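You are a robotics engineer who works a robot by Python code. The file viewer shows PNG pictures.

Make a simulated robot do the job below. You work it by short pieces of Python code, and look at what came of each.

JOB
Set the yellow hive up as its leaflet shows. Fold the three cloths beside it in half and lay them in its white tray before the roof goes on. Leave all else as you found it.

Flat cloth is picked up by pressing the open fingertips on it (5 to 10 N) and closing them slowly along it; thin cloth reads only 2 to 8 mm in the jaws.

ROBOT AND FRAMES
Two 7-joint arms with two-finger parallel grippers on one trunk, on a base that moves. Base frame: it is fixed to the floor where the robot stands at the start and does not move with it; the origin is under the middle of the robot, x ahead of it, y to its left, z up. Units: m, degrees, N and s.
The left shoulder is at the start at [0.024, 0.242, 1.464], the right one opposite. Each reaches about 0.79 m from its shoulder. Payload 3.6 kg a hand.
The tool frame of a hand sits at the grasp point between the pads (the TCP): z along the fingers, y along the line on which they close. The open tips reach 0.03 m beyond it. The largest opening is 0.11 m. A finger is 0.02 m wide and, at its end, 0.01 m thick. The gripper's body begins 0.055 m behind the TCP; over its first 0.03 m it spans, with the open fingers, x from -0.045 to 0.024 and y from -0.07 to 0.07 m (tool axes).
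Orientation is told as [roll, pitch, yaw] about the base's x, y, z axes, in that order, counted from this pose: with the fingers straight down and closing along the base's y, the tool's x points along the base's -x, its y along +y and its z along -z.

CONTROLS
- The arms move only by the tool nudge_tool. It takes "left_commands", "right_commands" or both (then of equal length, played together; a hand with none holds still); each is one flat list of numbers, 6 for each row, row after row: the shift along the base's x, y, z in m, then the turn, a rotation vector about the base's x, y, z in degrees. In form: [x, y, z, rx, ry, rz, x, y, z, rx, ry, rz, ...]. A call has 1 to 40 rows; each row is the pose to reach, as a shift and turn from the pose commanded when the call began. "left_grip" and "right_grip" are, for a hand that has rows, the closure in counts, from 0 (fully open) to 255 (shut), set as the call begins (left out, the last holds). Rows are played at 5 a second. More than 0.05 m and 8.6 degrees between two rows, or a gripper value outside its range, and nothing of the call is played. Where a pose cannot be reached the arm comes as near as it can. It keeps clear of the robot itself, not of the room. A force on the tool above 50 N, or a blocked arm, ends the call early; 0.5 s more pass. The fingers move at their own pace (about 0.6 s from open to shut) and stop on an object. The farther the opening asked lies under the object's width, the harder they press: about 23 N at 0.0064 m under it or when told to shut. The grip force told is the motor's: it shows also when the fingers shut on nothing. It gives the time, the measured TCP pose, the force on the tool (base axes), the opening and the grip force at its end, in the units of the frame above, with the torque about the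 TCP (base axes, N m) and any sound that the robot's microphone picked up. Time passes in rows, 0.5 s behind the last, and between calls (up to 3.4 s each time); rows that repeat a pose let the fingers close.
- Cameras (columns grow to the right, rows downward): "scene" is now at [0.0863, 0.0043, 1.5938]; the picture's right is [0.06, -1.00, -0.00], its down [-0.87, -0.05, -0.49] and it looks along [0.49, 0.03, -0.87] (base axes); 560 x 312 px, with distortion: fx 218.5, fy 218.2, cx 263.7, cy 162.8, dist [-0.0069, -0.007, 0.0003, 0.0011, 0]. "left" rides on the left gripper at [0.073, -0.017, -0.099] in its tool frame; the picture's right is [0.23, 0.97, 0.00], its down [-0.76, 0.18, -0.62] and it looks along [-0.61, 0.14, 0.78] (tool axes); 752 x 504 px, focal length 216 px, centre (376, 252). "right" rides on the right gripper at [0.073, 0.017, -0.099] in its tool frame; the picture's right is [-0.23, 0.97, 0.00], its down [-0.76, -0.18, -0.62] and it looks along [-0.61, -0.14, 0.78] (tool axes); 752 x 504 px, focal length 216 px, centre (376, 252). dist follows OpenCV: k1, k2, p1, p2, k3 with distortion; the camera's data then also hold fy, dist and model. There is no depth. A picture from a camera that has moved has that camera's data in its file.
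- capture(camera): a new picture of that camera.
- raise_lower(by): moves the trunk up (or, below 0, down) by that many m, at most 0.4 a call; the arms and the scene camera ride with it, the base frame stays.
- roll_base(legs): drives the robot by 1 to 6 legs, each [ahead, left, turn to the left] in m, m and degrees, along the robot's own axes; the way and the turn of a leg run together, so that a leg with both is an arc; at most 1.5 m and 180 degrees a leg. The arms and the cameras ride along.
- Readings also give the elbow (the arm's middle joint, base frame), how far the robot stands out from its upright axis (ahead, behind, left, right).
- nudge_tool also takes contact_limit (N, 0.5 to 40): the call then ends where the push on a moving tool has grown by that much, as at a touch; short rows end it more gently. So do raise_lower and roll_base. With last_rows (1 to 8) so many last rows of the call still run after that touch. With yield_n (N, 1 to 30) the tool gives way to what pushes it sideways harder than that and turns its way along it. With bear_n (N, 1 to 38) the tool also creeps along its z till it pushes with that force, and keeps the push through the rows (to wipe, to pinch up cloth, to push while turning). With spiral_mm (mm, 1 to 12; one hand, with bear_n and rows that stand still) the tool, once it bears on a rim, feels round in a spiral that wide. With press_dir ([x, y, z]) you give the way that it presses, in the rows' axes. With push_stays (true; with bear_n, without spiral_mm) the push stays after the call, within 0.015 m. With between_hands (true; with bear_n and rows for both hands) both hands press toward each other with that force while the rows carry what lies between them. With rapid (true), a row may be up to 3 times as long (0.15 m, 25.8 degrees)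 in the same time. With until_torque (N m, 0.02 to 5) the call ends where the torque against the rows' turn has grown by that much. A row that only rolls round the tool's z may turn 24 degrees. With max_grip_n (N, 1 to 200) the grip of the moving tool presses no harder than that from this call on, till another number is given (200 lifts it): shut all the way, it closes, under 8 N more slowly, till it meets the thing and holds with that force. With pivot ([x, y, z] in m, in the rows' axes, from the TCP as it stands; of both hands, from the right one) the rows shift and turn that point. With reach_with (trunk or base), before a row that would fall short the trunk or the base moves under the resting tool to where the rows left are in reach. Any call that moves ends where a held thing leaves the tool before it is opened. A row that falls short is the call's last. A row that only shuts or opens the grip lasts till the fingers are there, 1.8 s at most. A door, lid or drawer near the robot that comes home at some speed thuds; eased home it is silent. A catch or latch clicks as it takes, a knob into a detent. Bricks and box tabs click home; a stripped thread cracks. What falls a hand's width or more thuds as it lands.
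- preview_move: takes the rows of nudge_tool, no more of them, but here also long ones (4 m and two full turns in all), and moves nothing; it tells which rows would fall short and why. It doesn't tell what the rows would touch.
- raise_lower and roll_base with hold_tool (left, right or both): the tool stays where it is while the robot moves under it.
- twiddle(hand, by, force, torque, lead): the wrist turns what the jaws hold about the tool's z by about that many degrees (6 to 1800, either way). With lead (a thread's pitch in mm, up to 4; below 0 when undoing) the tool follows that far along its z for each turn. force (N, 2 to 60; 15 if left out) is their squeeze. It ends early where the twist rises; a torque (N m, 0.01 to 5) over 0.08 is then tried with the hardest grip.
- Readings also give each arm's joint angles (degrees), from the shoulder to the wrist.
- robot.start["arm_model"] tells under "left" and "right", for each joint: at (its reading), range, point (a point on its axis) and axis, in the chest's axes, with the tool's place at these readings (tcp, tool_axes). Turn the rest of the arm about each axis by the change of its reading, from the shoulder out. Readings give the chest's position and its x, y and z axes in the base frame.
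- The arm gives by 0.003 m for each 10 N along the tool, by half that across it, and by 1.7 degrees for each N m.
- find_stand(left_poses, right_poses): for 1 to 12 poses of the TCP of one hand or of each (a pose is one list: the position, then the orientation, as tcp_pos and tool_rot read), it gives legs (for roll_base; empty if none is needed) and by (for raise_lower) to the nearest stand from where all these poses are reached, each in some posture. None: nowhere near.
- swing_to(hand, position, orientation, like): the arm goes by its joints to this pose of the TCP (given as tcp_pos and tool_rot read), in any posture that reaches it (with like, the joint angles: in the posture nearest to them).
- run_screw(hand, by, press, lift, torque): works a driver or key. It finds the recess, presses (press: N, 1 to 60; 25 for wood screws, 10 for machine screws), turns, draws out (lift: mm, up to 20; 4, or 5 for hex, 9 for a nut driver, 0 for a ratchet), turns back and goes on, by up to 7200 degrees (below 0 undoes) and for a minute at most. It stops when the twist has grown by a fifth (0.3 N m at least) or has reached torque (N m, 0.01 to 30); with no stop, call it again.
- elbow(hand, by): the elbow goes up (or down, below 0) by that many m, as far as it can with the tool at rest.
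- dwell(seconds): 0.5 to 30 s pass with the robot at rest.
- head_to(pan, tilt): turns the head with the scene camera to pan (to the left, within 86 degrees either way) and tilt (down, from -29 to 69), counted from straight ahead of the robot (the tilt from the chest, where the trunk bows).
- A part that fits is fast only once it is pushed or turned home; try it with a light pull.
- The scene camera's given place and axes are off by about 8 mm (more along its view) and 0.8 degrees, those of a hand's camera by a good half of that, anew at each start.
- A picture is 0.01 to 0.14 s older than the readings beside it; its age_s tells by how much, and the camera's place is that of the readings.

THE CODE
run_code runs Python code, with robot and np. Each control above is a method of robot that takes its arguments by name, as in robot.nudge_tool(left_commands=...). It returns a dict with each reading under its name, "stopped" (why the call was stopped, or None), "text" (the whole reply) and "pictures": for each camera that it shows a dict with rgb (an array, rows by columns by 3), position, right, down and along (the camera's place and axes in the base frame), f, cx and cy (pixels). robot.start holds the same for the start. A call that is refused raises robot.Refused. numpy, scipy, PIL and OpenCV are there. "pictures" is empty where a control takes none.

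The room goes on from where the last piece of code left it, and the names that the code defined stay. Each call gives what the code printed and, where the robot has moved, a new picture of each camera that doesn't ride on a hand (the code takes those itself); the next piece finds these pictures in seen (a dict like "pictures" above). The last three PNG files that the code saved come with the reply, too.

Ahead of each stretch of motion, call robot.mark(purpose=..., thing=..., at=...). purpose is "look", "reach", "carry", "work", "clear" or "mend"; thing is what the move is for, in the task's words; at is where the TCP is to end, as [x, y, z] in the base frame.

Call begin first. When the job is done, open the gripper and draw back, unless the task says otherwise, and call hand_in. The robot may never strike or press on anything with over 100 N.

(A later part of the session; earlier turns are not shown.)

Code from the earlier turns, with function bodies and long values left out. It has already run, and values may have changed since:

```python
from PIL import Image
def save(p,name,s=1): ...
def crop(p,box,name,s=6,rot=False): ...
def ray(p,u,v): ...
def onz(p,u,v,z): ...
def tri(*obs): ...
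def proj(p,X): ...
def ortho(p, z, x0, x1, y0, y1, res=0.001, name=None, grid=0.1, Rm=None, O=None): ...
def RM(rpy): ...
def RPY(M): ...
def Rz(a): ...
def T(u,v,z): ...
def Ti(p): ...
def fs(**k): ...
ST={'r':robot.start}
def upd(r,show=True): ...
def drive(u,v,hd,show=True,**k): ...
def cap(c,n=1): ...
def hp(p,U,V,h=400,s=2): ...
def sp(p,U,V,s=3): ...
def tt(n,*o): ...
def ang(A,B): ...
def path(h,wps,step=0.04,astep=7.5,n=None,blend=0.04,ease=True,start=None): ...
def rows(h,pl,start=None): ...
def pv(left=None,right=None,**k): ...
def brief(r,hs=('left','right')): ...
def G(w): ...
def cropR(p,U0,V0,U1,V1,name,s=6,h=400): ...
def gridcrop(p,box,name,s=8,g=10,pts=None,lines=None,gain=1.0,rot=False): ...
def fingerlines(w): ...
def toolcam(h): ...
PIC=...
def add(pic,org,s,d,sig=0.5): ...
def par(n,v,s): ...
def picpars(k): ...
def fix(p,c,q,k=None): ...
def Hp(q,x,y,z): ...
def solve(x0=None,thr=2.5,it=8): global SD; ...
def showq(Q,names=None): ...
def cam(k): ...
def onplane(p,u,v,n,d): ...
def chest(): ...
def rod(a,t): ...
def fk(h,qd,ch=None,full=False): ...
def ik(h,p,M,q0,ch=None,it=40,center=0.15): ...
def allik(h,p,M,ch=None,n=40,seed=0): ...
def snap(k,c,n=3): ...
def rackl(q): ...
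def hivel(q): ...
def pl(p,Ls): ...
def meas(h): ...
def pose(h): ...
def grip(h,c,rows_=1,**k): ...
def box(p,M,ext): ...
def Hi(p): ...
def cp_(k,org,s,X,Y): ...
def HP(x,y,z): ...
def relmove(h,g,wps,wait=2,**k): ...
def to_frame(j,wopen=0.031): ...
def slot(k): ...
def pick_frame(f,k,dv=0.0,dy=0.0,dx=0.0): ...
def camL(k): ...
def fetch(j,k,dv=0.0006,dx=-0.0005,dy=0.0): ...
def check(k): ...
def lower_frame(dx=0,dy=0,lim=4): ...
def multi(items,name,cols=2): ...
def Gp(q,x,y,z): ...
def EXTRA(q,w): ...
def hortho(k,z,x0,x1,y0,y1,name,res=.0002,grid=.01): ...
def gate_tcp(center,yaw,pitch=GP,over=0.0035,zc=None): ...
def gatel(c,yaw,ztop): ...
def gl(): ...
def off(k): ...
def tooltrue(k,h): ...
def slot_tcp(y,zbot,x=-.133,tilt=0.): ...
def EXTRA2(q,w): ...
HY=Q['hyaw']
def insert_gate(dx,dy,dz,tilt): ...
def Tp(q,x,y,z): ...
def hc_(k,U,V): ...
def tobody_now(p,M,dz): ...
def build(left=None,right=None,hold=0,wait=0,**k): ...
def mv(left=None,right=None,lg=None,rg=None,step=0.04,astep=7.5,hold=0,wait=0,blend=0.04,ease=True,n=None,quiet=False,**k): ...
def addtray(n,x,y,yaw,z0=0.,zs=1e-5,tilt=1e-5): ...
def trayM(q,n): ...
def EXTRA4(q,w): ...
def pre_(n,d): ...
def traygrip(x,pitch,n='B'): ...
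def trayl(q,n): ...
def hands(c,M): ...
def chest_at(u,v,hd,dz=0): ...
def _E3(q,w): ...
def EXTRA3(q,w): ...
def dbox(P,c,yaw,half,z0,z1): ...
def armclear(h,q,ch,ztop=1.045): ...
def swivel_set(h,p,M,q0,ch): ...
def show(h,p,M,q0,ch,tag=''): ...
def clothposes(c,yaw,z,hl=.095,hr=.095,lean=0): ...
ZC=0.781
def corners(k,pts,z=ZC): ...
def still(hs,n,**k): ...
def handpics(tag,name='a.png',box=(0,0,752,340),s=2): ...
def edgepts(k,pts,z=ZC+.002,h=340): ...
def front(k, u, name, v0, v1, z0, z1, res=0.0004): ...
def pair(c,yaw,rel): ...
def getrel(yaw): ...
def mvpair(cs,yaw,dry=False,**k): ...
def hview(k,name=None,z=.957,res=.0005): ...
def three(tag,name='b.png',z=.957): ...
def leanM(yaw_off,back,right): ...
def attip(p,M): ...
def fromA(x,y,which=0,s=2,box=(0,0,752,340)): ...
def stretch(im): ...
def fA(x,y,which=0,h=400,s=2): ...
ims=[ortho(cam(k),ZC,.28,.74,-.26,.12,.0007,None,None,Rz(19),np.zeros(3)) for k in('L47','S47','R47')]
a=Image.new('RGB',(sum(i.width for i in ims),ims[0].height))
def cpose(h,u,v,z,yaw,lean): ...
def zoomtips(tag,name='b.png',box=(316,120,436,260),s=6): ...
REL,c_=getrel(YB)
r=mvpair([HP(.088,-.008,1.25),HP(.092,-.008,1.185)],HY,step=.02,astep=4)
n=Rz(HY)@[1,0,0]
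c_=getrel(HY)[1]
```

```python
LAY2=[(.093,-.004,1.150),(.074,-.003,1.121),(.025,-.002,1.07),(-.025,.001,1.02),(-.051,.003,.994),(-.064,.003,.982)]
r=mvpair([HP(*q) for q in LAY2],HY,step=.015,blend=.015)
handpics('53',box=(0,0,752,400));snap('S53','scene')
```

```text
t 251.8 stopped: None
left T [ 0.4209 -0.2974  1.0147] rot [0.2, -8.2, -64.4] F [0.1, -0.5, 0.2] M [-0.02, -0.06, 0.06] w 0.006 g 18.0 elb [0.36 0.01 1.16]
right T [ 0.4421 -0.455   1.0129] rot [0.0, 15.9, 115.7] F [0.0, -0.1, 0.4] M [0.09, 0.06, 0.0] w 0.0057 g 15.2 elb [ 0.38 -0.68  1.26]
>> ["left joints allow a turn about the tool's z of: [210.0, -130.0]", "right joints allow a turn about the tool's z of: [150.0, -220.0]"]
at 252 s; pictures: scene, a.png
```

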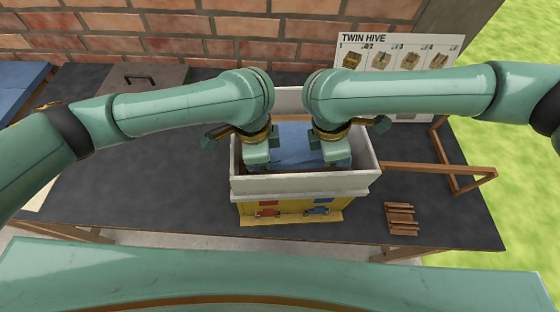

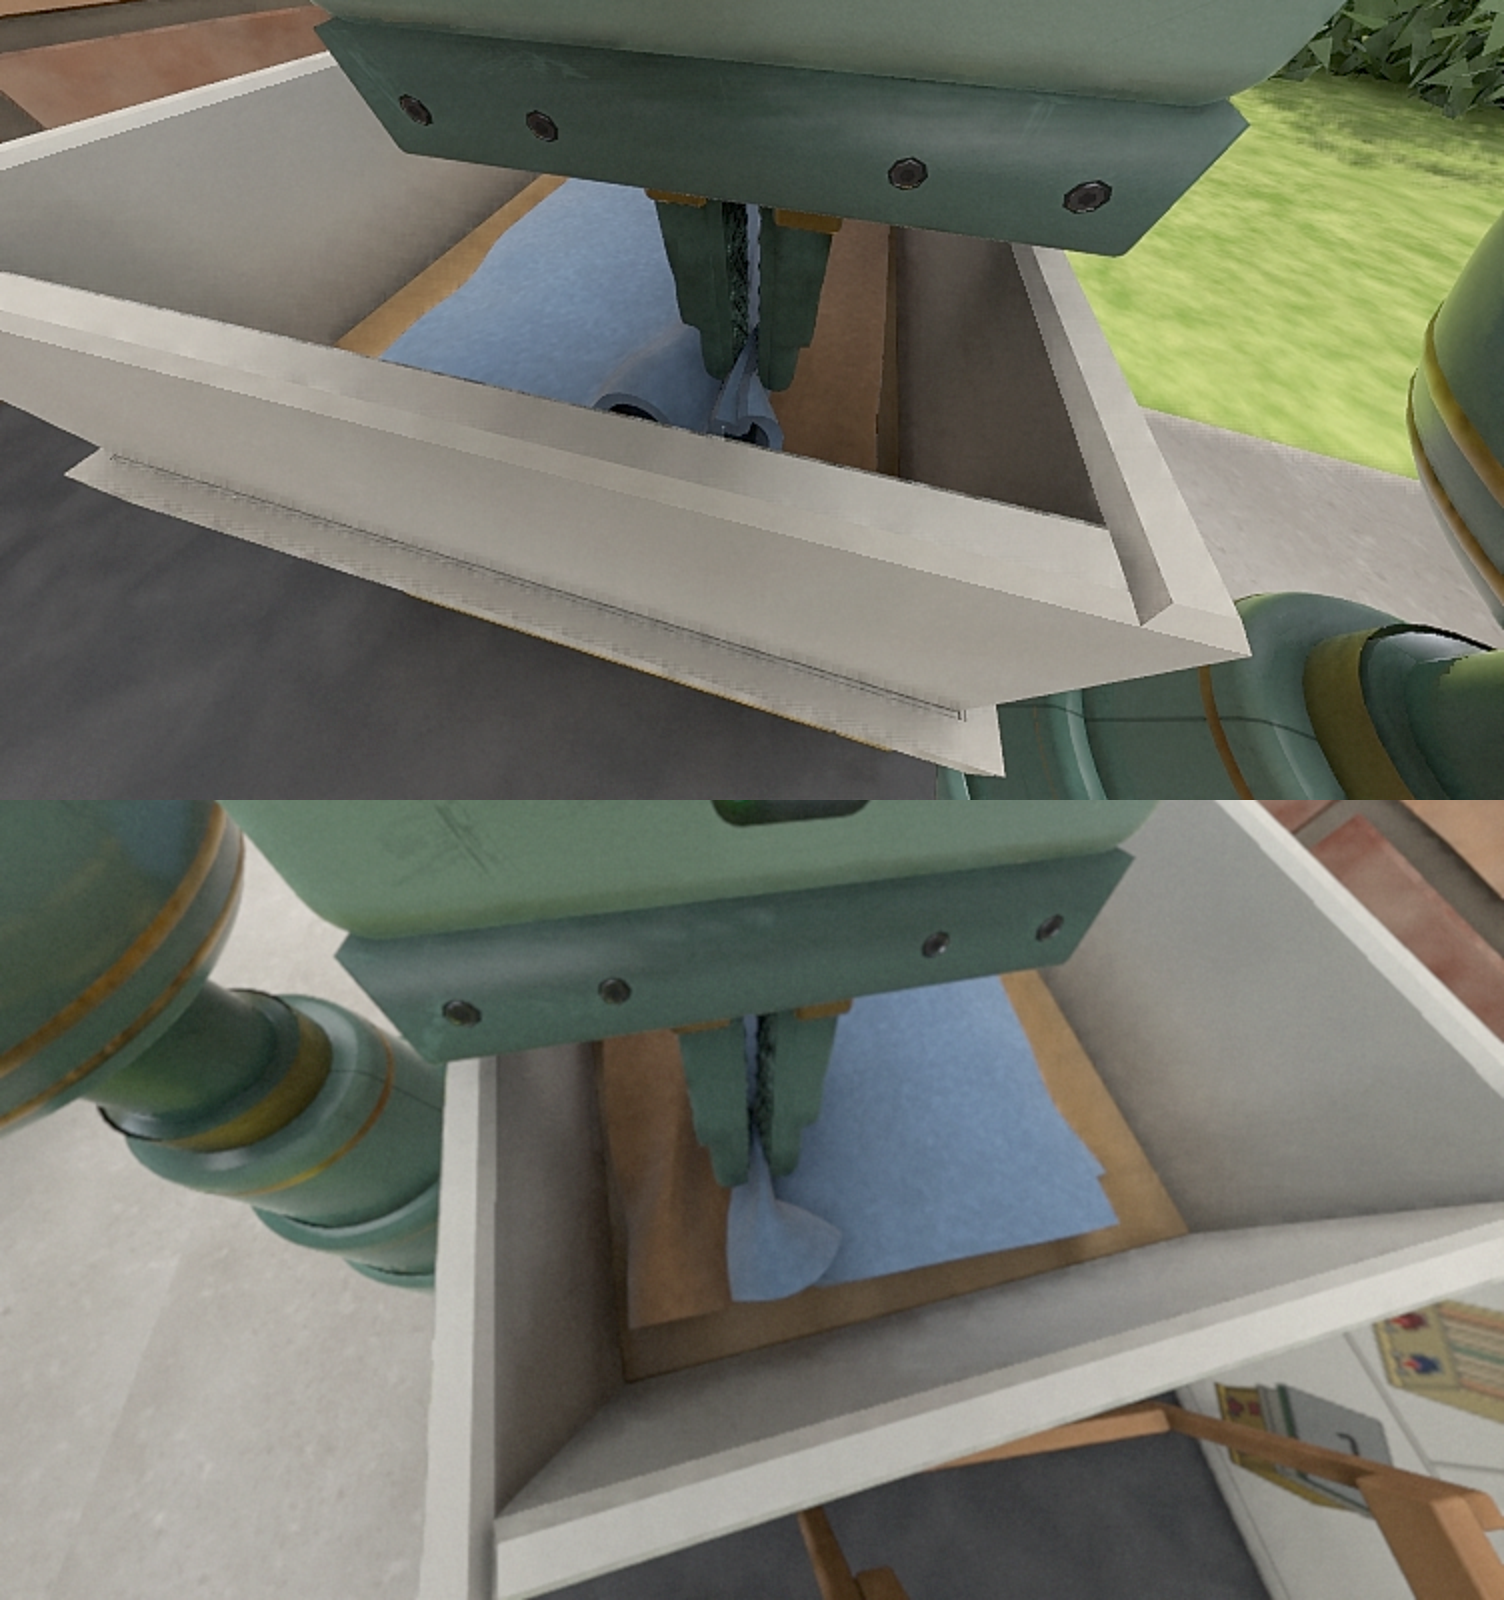

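```python
print([Hi(onz(cam('R53'),*fA(x,y,1),z)) for x,y,z in[(1103,1172,.955),(1118,1223,.958)]])
r=mvpair([HP(-.078,.002,.982)],HY,step=.007)
handpics('54',box=(0,0,752,400))
```

```text
[array([ 0.0897, -0.1091,  0.955 ]), array([ 0.0814, -0.1296,  0.958 ])]
t 253.1 stopped: None
left T [ 0.4076 -0.2995  1.0141] rot [0.2, -8.2, -64.4] F [0.3, -0.5, 0.6] M [-0.03, -0.06, 0.05] w 0.006 g 18.4 elb [0.36 0.01 1.16]
right T [ 0.4288 -0.4579  1.013 ] rot [0.0, 15.9, 115.7] F [0.1, -0.1, 0.1] M [0.11, 0.03, 0.02] w 0.0057 g 16.1 elb [ 0.38 -0.69  1.26]
>> ["left joints allow a turn about the tool's z of: [220.0, -130.0]", "right joints allow a turn about the tool's z of: [150.0, -220.0]"]
at 253 s; pictures: scene, a.png
```

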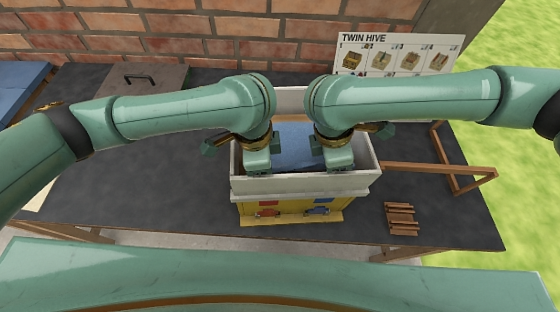

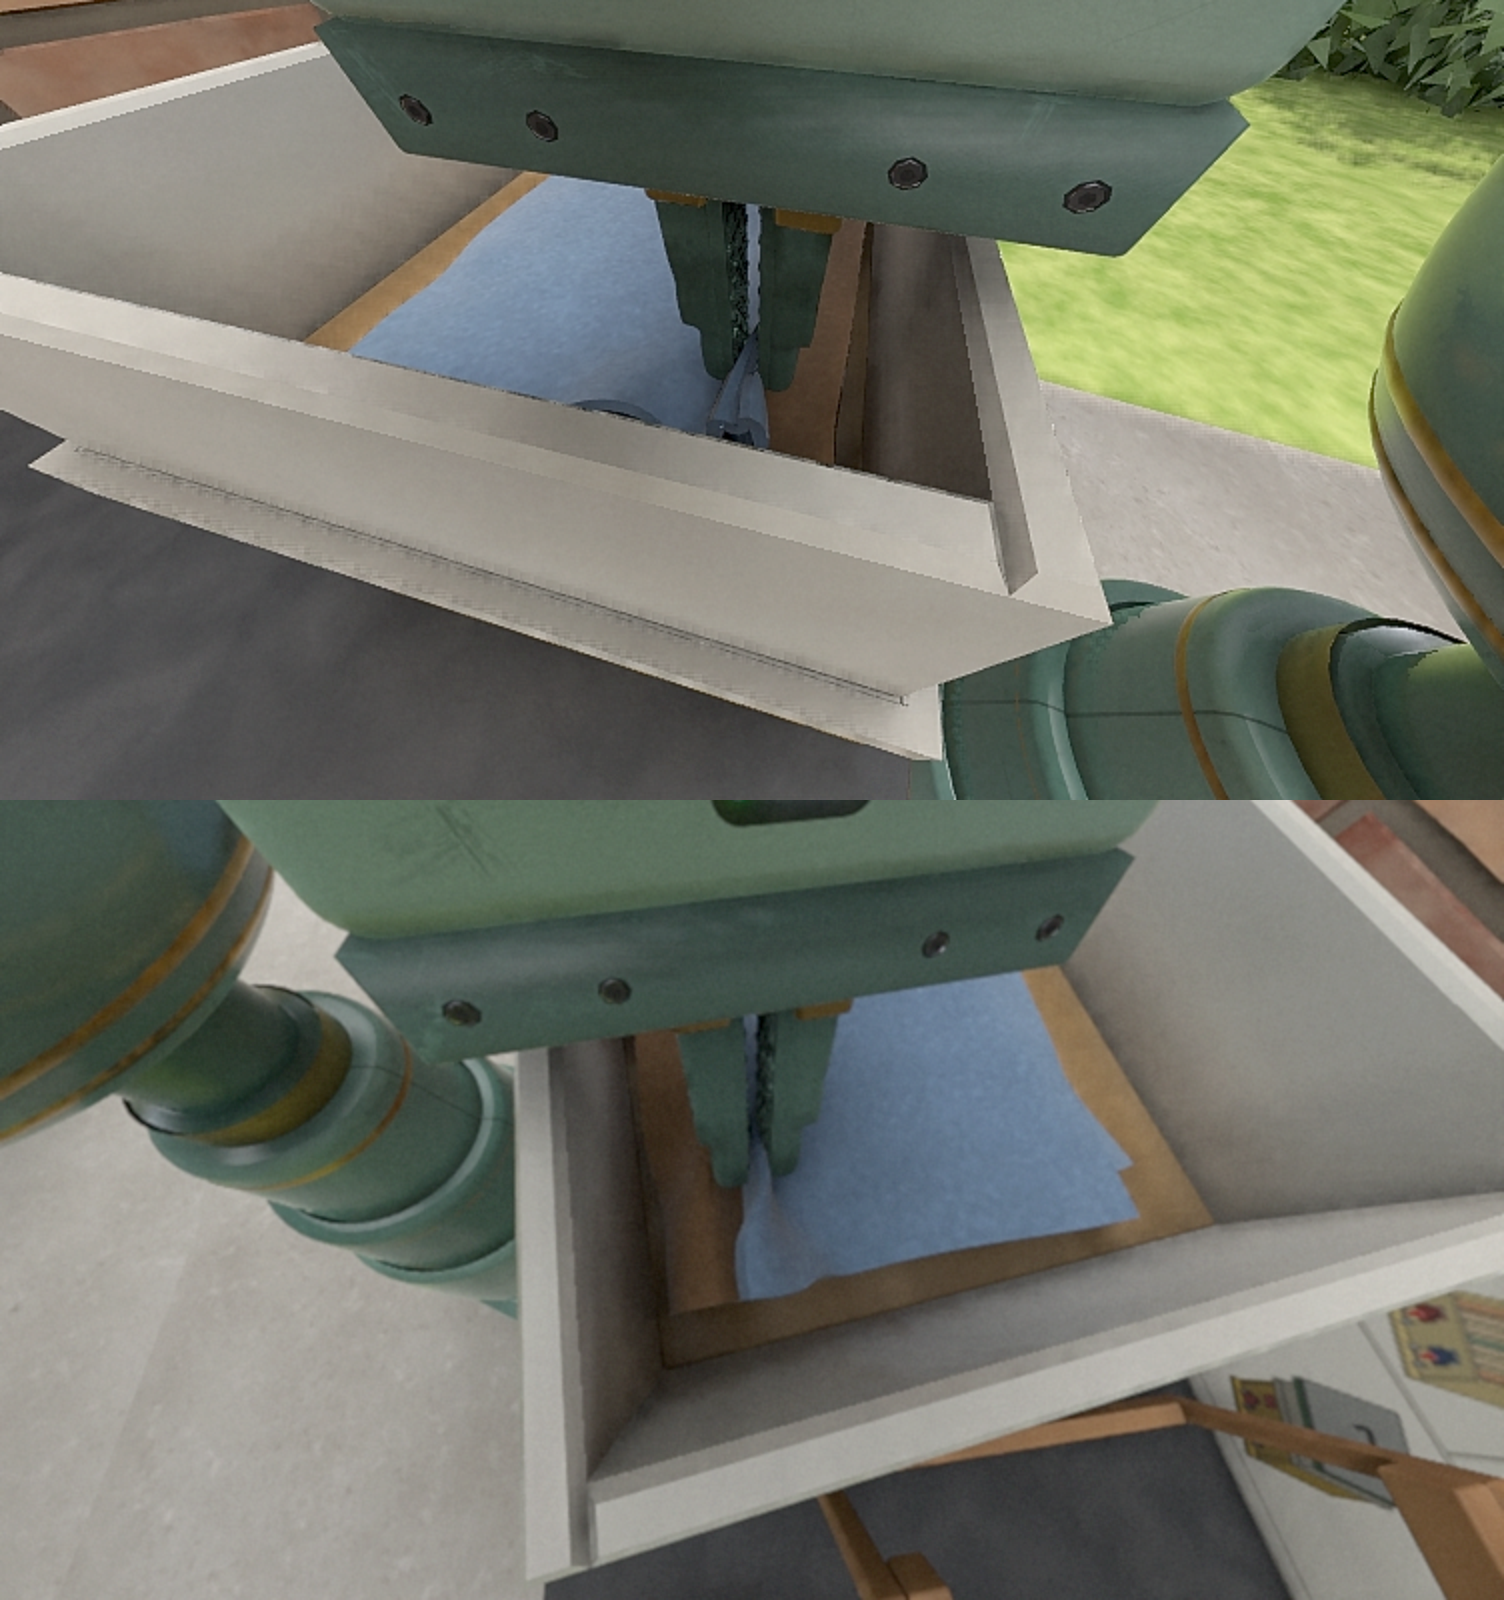

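```python
pl_,pr_=clothposes(HP(-.02,0,0),HY,1.11,.085,.085)
robot.mark(purpose='clear',thing='blue cloth',at=[float(x) for x in pl_[0]])
pL,ML_=pose('left');pR,MR_=pose('right')
W=dict(left=[(pL+[0,0,.05],ML_),pl_],right=[(pR+[0,0,.05],MR_),pr_])
t=pv(**W)
r=mv(**W,lg=G(.02),rg=G(.02),wait=3,step=.025,blend=.02)
handpics('55');snap('S55','scene');three('55',z=.962)
```

```text
every row is in reach
t 260.3 stopped: None
left T [ 0.4671 -0.2959  1.1404] rot [-0.1, 0.0, -64.7] F [-0.4, -0.2, -0.1] M [0.02, -0.06, 0.02] w 0.02 g 0.1 elb [ 0.41 -0.02  1.28]
right T [ 0.4868 -0.4648  1.1407] rot [-0.1, -0.1, 115.5] F [0.2, -0.4, 0.0] M [0.05, 0.03, -0.02] w 0.0197 g 0.0 elb [ 0.37 -0.73  1.32]
>> ["left joints allow a turn about the tool's z of: [240.0, -180.0]", "right joints allow a turn about the tool's z of: [200.0, -210.0]"]
at 260 s; pictures: scene, a.png, b.png
```

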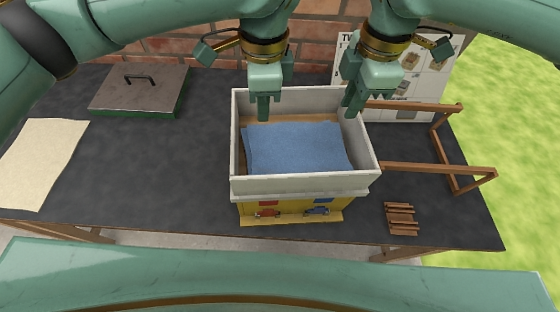

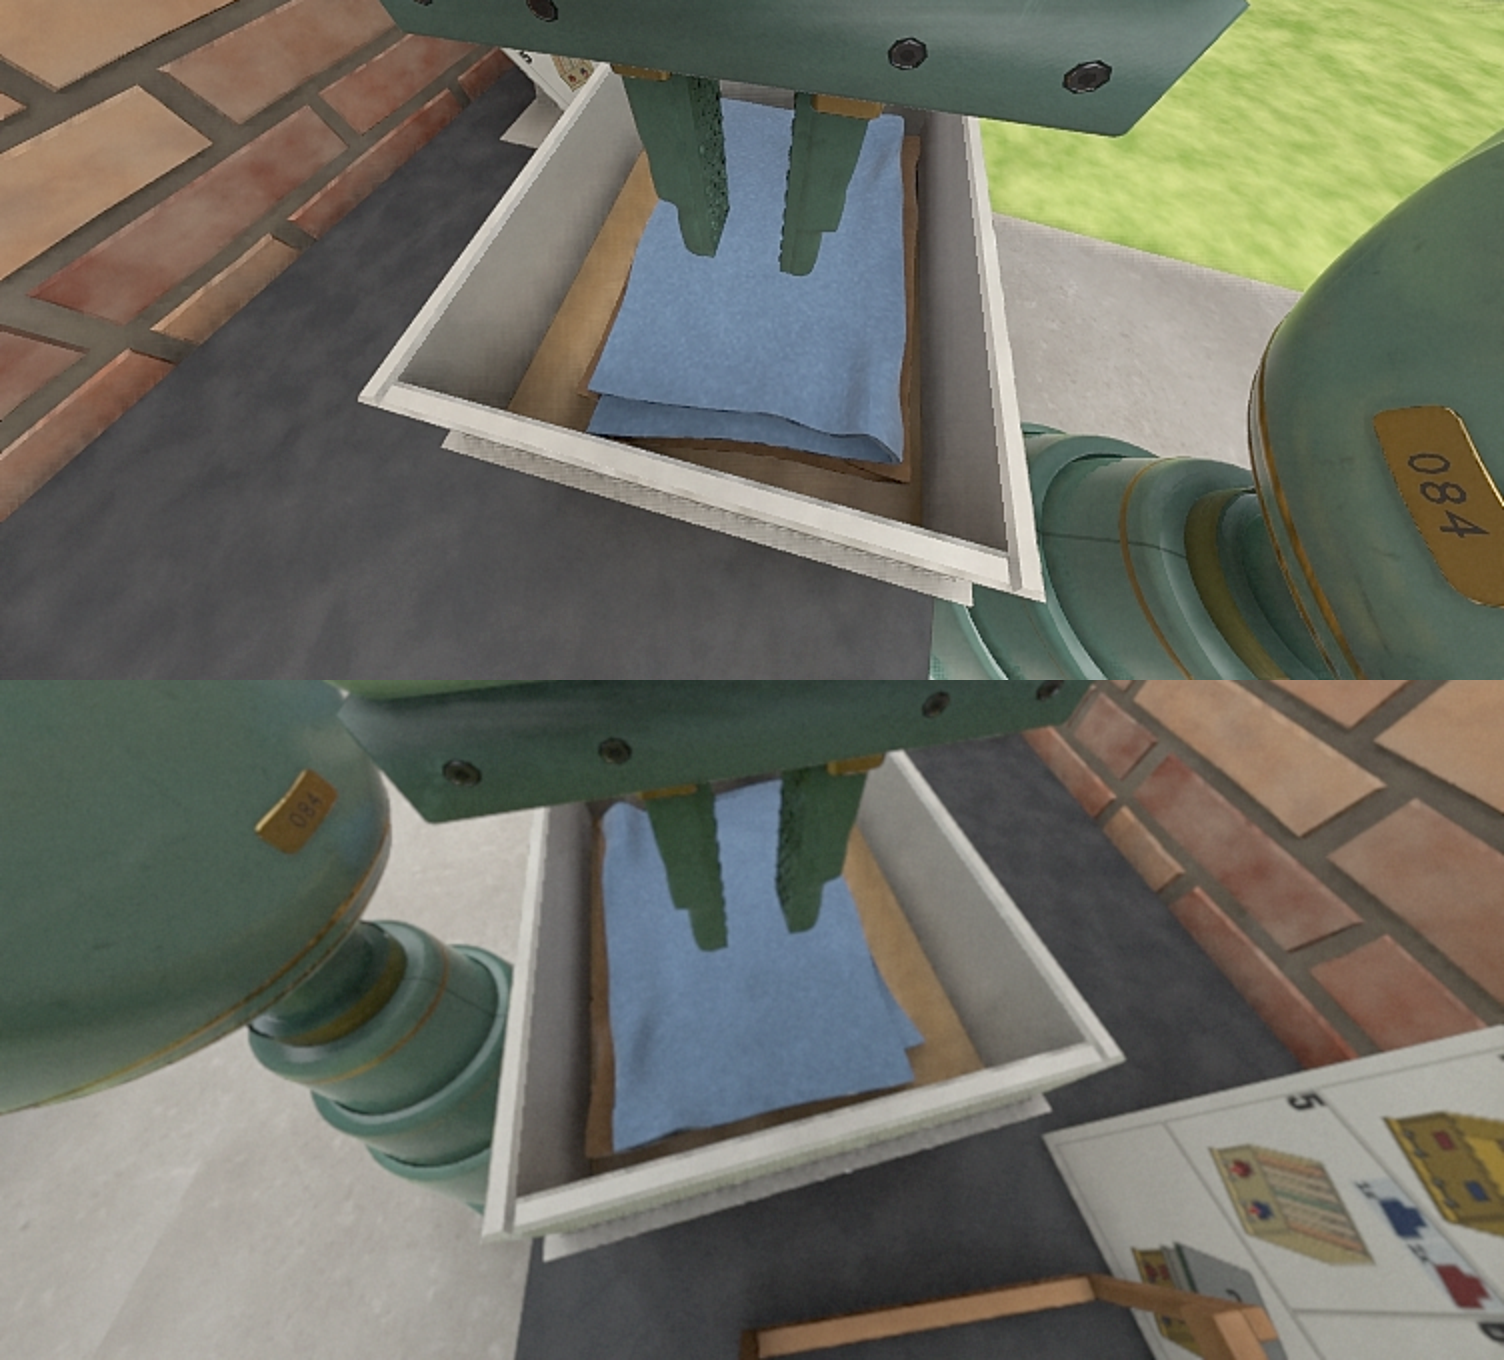

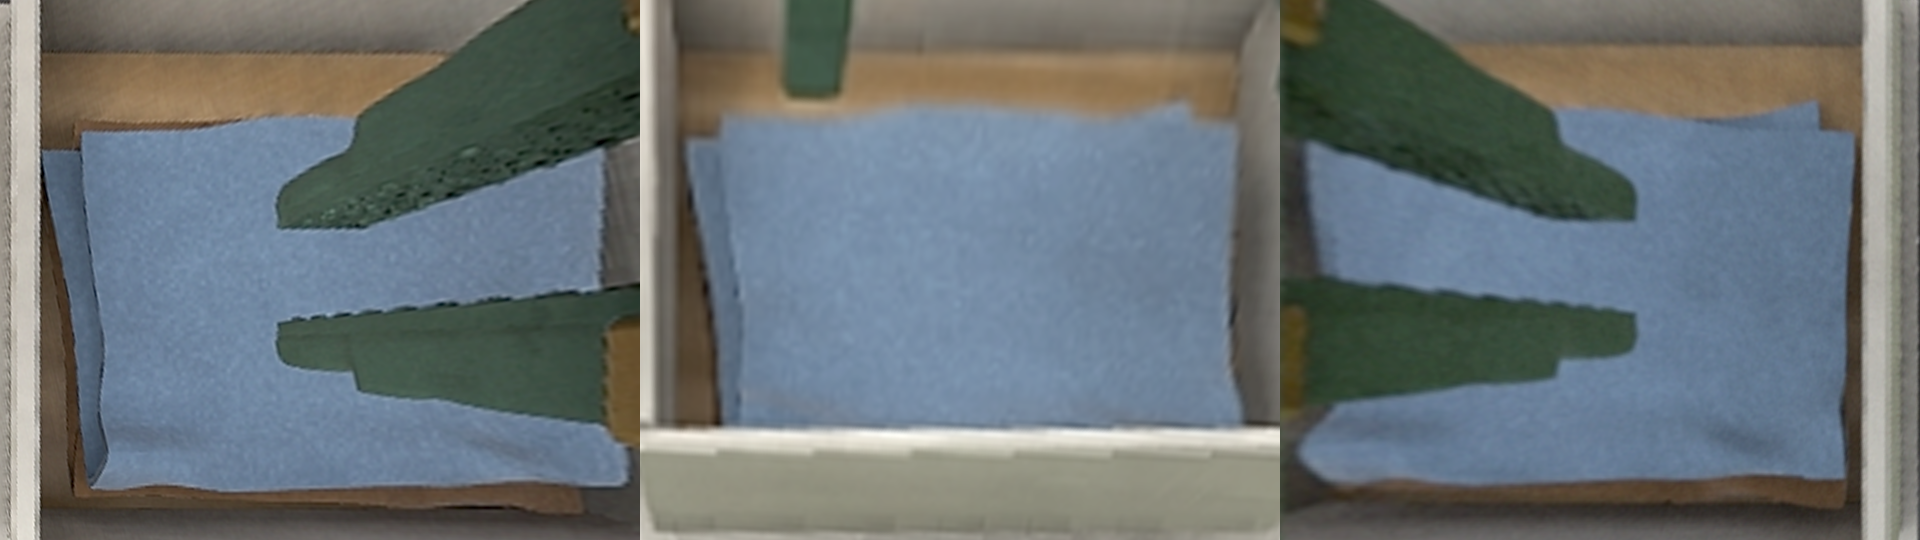

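```python
print(corners('S51',[(93,152),(167.5,141),(164,245)]))
print('stand base on blue table',Ti(onz(cam('S51'),18,146,.78)), Ti(onz(cam('S51'),80,92,.78)),Ti(onz(cam('S51'),45,235,.78)))
qL=ST['r']['left_joint angles'];qR=ST['r']['right_joint angles']
l_=cpose('left',.52,.6,.781,19,0);r_=cpose('right',.52,.41,.781,19,0)
for (u,v,hd) in [(.04,.38,25),(.04,.38,30),(.06,.35,32),(.07,.33,35),(.0,.45,22)]:
  for dz in (0,-.04):
    ch=chest_at(u,v,hd,dz);print(u,v,hd,dz,np.hypot(u-.331,v-.62).round(3))
    for h,ps,q in(('left',l_,qL),('right',r_,qR)):
        q_,e,el=ik(h,*ps,q,ch);print('   ',h,q_.round(0),round(e,4),Ti(el).round(2))
print([k for k in PIC if k[0]=='S'])
Image.fromarray(PIC['S0'][1]['rgb']).resize((1680,936),Image.BICUBIC).save('a.png')
```

```text
[array([0.6879, 0.6361, 0.781 ]), array([0.6862, 0.3781, 0.781 ]), array([0.3216, 0.3826, 0.781 ])]
stand base on blue table [0.7694 0.9158 0.78  ] [1.0158 0.7474 0.78  ] [0.4147 0.7263 0.78  ]
0.04 0.38 25 0 0.377
    left [ 48.  15. -64.  51.  73. -85. -39.] 0.0 [0.27 0.7  1.11]
    right [ 55.  -6. -83.  34.  80. -77. -17.] 0.0 [0.34 0.23 1.13]
0.04 0.38 25 -0.04 0.377
    left [ 49.  20. -64.  62.  78. -93. -31.] 0.0 [0.27 0.73 1.08]
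    right [ 58.   0. -84.  49.  83. -85.  -7.] 0.0 [0.36 0.2  1.1 ]
0.04 0.38 30 0 0.377
    left [ 51.   6. -65.  40.  72. -82. -45.] 0.0 [0.27 0.68 1.12]
    right [ 54.   4. -83.  47.  80. -79.  -9.] 0.0 [0.36 0.2  1.13]
0.04 0.38 30 -0.04 0.377
    left [ 52.  11. -65.  53.  76. -92. -36.] 0.0 [0.26 0.7  1.09]
    right [ 57.   9. -84.  59.  84. -86.  -1.] 0.0 [0.38 0.18 1.1 ]
0.06 0.35 32 0 0.383
    left [ 49.  11. -65.  47.  73. -84. -45.] 0.0 [0.26 0.67 1.11]
    right [ 53.   4. -84.  51.  79. -80.  -3.] 0.0 [0.39 0.18 1.12]
0.06 0.35 32 -0.04 0.383
    left [ 50.  15. -64.  58.  77. -93. -37.] 0.0 [0.26 0.7  1.08]
    right [ 57.   8. -85.  61.  83. -87.   5.] 0.0 [0.4  0.16 1.1 ]
0.07 0.33 35 0 0.39
    left [ 49.   9. -65.  45.  72. -83. -48.] 0.0 [0.26 0.66 1.12]
    right [ 53.   5. -85.  54.  79. -81.   3.] 0.0 [0.41 0.17 1.12]
0.07 0.33 35 -0.04 0.39
    left [ 50.  14. -64.  57.  76. -93. -40.] 0.0 [0.26 0.68 1.08]
    right [ 57.   9. -86.  64.  83. -87.  10.] 0.0 [0.42 0.16 1.1 ]
0.0 0.45 22 0 0.372
    left [ 54.   1. -65.  29.  73. -78. -44.] 0.0 [0.28 0.68 1.13]
    right [ 58. -12. -78.  12.  83. -71. -41.] 0.0003 [0.29 0.31 1.15]
0.0 0.45 22 -0.04 0.372
    left [ 54.   8. -65.  46.  76. -89. -32.] 0.0 [0.27 0.72 1.09]
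    right [ 59.   2. -80.  41.  85. -83. -22.] 0.0 [0.31 0.24 1.11]
['S2', 'S1', 'S0', 'S3', 'S4', 'S5', 'S6', 'S7', 'S8', 'S9', 'Sc', 'S10', 'S11', 'S12', 'S14', 'S19', 'S20', 'S21', 'S22', 'S24', 'S28', 'S29', 'S30', 'S31', 'S32', 'S33', 'S34', 'S35', 'S36', 'S37', 'S38', 'S39', 'S43', 'S46', 'S47', 'S51', 'S52', 'S53', 'S55']
at 260 s; pictures: a.png
```

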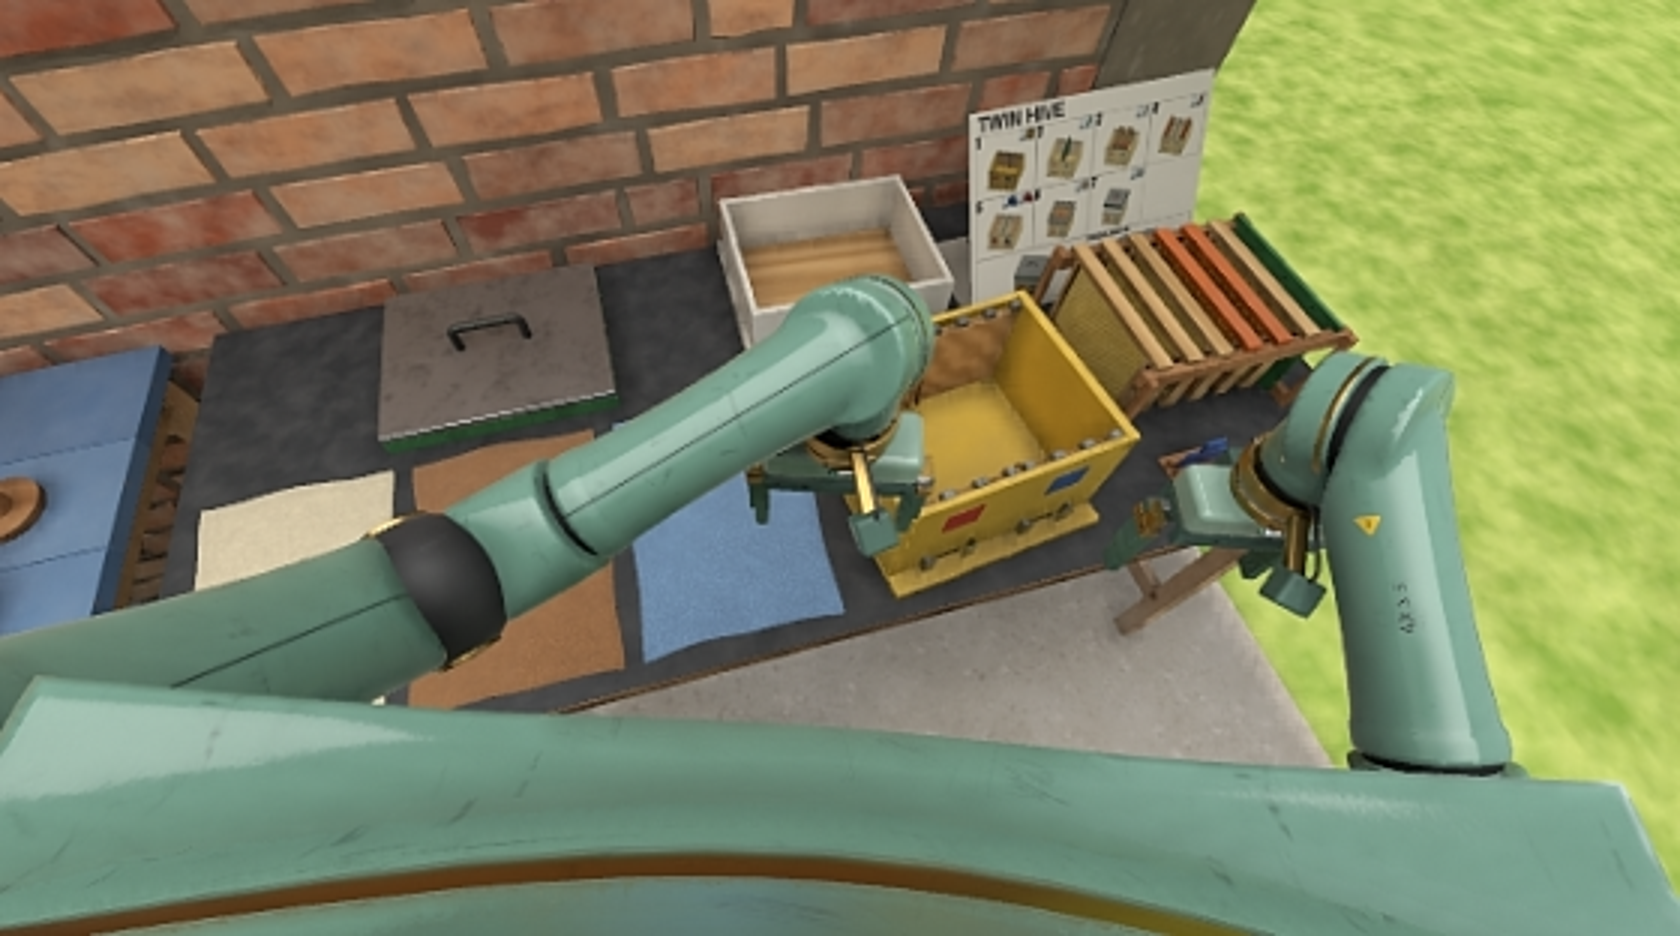

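```python
robot.mark(purpose='reach',thing='cream cloth',at=[float(x) for x in l_[0]])
r=drive(.055,.36,30,show=False);CMD={};brief(r);print(r['robot x, y, heading'],Ti([*r['robot x, y, heading'][:2],0]))
handpics('56',box=(0,0,752,400));snap('S56','scene')
```

```text
t 264.2 stopped: None
left T [0.4427 0.4618 1.1398] rot [0.0, -0.2, -53.1] F [0.0, -0.1, 0.3] M [0.04, 0.0, 0.01] w 0.02 g 0.1 elb [0.33 0.72 1.28]
right T [0.4952 0.3    1.1405] rot [-0.2, 0.1, 127.0] F [0.2, -0.1, 0.0] M [0.03, 0.04, -0.01] w 0.0197 g 0.2 elb [0.43 0.02 1.31]
[-0.0706, 0.3575, 30.1] [0.0496 0.361  0.    ]
at 264 s; pictures: scene, a.png
```

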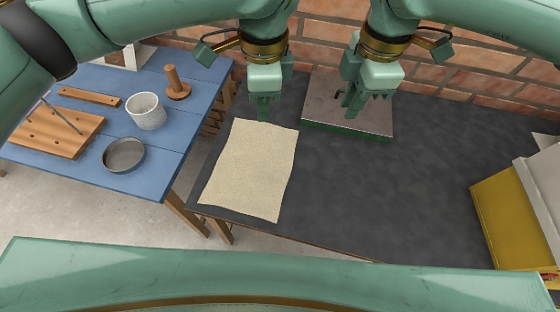

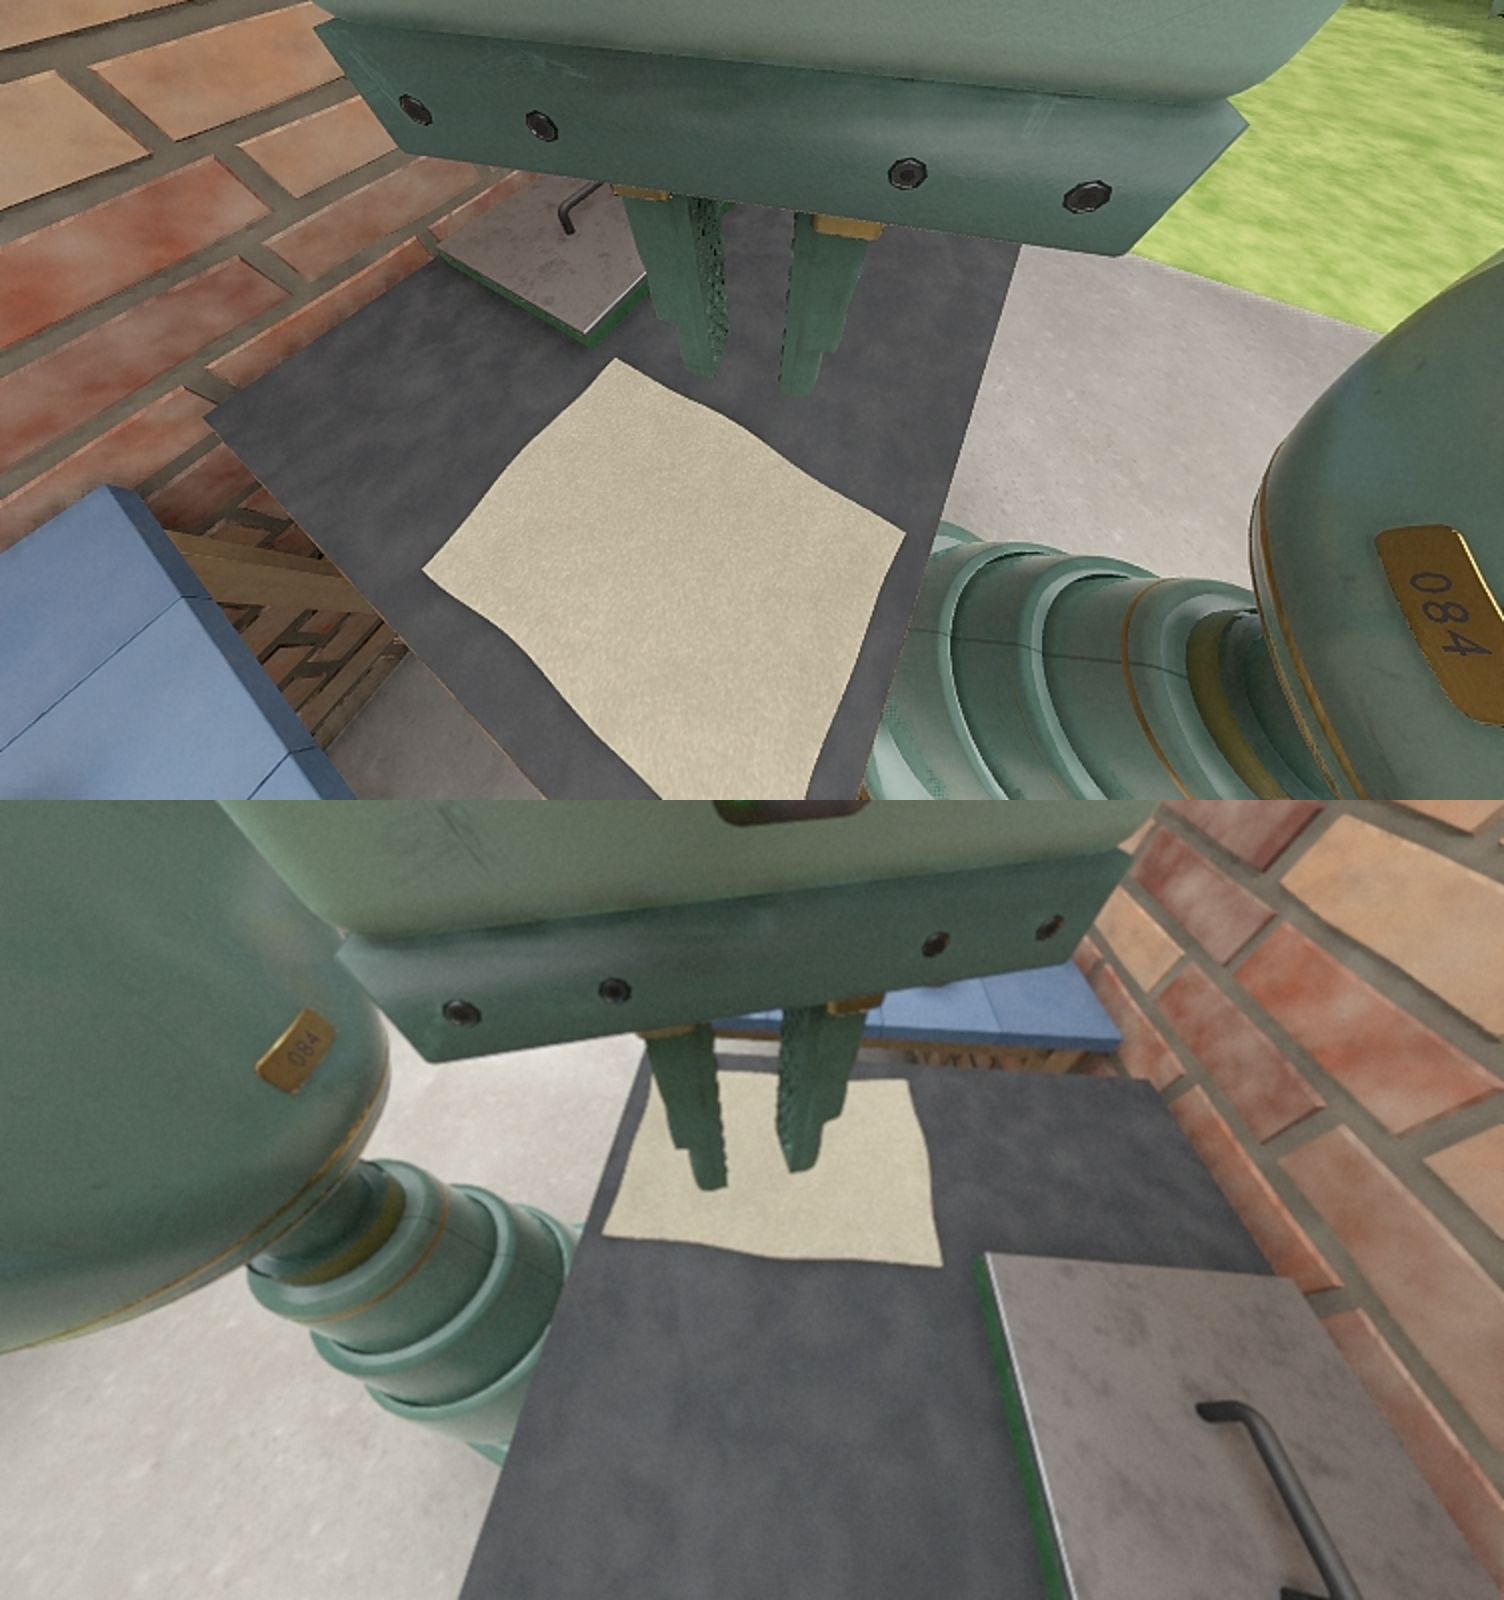

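```python
def tr(obs):
    q=tri(obs);return q[0] if isinstance(q,tuple) else q
print('blue table corner',Ti(tr([(cam('S56'),234.5,58.5),(cam('R56'),*fA(1120,1041,1)),(cam('L56'),*fA(107,485))])))
print(corners('L56',[fA(422,570),fA(615,358),fA(906,534)]))
print(corners('R56',[fA(906,1080,1),fA(943,1267,1),fA(603,1235,1)]))
print(corners('S56',[(234.5,117.5),(299,130.5),(277,223),(197,203.5)]))
ims=[ortho(cam(k),ZC,.28,.74,.32,.70,.0007,None,None,Rz(19),np.zeros(3)) for k in('L56','S56','R56')]
a=Image.new('RGB',(sum(i.width for i in ims),ims[0].height))
for n_,i in enumerate(ims): a.paste(i,(n_*ims[0].width,0))
a.save('b.png')
```

```text
Traceback (most recent call last):
  File "code108", line 3, in <module>
    print('blue table corner',Ti(tr([(cam('S56'),234.5,58.5),(cam('R56'),*fA(1120,1041,1)),(cam('L56'),*fA(107,485))])))
                                 ~~^^^^^^^^^^^^^^^^^^^^^^^^^^^^^^^^^^^^^^^^^^^^^^^^^^^^^^^^^^^^^^^^^^^^^^^^^^^^^^^^^^^
  File "code108", line 2, in tr
    q=tri(obs);return q[0] if isinstance(q,tuple) else q
  File "code2", line 19, in tri
    o,d=ray(p,u,v);M=np.eye(3)-np.outer(d,d);A+=M;b+=M@o;R.append((o,M))
        ~~~^^^^^^^
  File "code2", line 11, in ray
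    x,y=(u-p['cx'])/p['f'],(v-p['cy'])/p['f']
           ~^^^^^^
TypeError: tuple indices must be integers or slices, not str
at 264 s; pictures: none, as the robot has not moved
```

```python
def tr(obs):
    A=np.zeros((3,3));b=np.zeros(3)
    for k,u,v in obs:
        o,d=ray(cam(k),u,v);M=np.eye(3)-np.outer(d,d);A+=M;b+=M@o
    return np.linalg.solve(A,b)
print('blue table corner',Ti(tr([('S56',234.5,58.5),('R56',*fA(1120,1041,1)),('L56',*fA(107,485))])))
print(corners('L56',[fA(422,570),fA(615,358),fA(906,534)]))
print(corners('R56',[fA(906,1080,1),fA(943,1267,1),fA(603,1235,1)]))
print(corners('S56',[(234.5,117.5),(299,130.5),(277,223),(197,203.5)]))
ims=[ortho(cam(k),ZC,.28,.74,.32,.70,.0007,None,None,Rz(19),np.zeros(3)) for k in('L56','S56','R56')]
a=Image.new('RGB',(sum(i.width for i in ims),ims[0].height))
for n_,i in enumerate(ims): a.paste(i,(n_*ims[0].width,0))
a.save('b.png')
```

```text
blue table corner [1.0266 0.7498 0.7799]
[array([0.6835, 0.6332, 0.781 ]), array([0.684 , 0.3803, 0.781 ]), array([0.3221, 0.384 , 0.781 ])]
[array([0.6865, 0.641 , 0.781 ]), array([0.6878, 0.383 , 0.781 ]), array([0.3259, 0.3876, 0.781 ])]
[array([0.6855, 0.6327, 0.781 ]), array([0.6889, 0.3781, 0.781 ]), array([0.3286, 0.3808, 0.781 ]), array([0.3235, 0.6347, 0.781 ])]
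at 264 s; pictures: b.png
```

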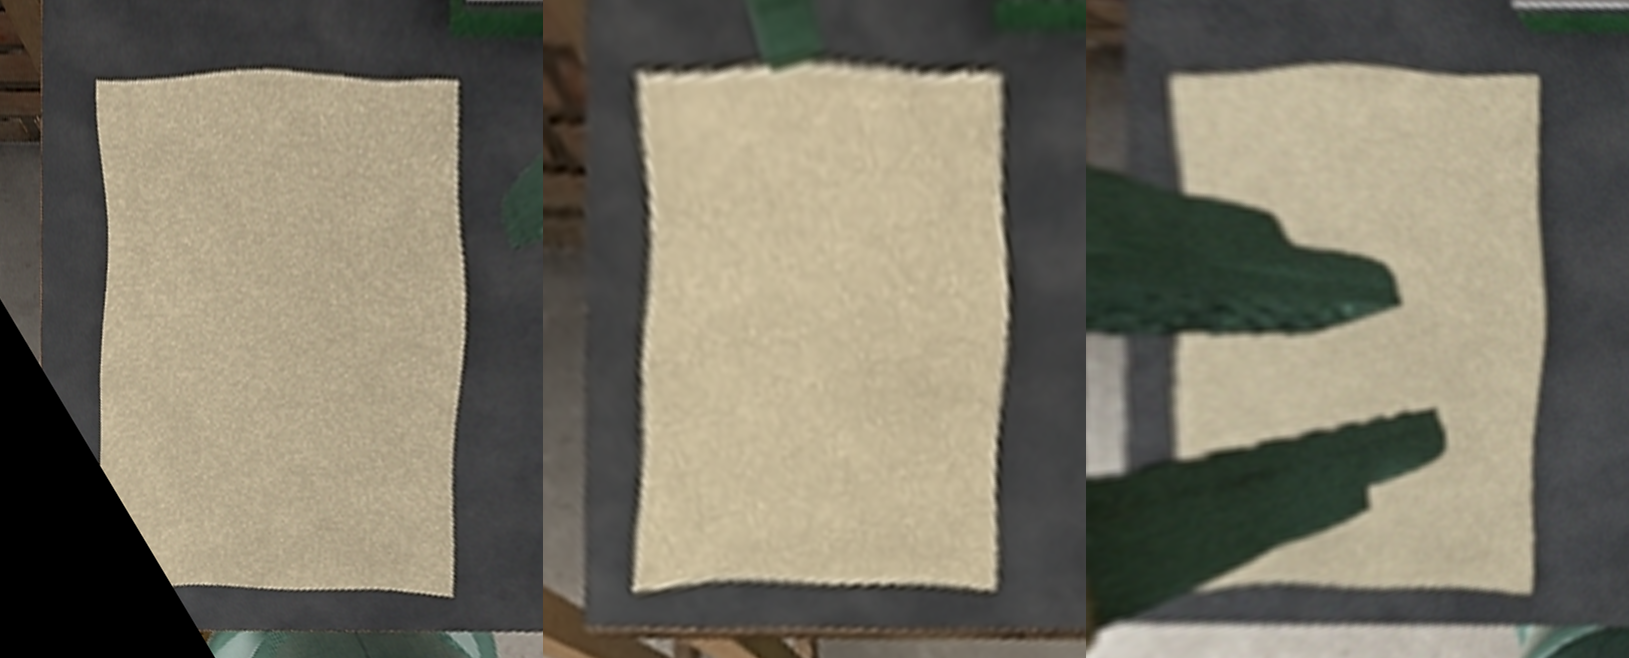

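```python
YB=19
hl=cpose('left',.517,.593,.825,YB,0);hr=cpose('right',.520,.414,.825,YB,0)
ml=cpose('left',.50,.575,.97,YB+3,0);mr=cpose('right',.515,.397,.97,YB+3,0)
W=dict(left=[ml,hl],right=[mr,hr])
t=pv(**W)
if 'every row' in t['text']:
    r=mv(**W,lg=G(.052),rg=G(.052),step=.035,blend=.08)
    handpics('57',box=(0,0,752,400))
```

```text
every row is in reach
t 267.0 stopped: None
left T [0.5168 0.5908 0.8549] rot [-0.2, 0.1, -71.0] F [-0.1, 0.0, 0.3] M [0.0, -0.02, 0.01] w 0.0519 g 0.1 elb [0.27 0.71 1.12]
right T [0.5205 0.4119 0.8549] rot [0.1, 0.1, 108.9] F [0.4, -0.2, -0.2] M [0.01, 0.05, -0.01] w 0.0518 g 0.1 elb [0.4  0.17 1.15]
>> ["left joints allow a turn about the tool's z of: [140.0, -210.0]", "right joints allow a turn about the tool's z of: [170.0, -170.0]"]
at 267 s; pictures: scene, a.png
```

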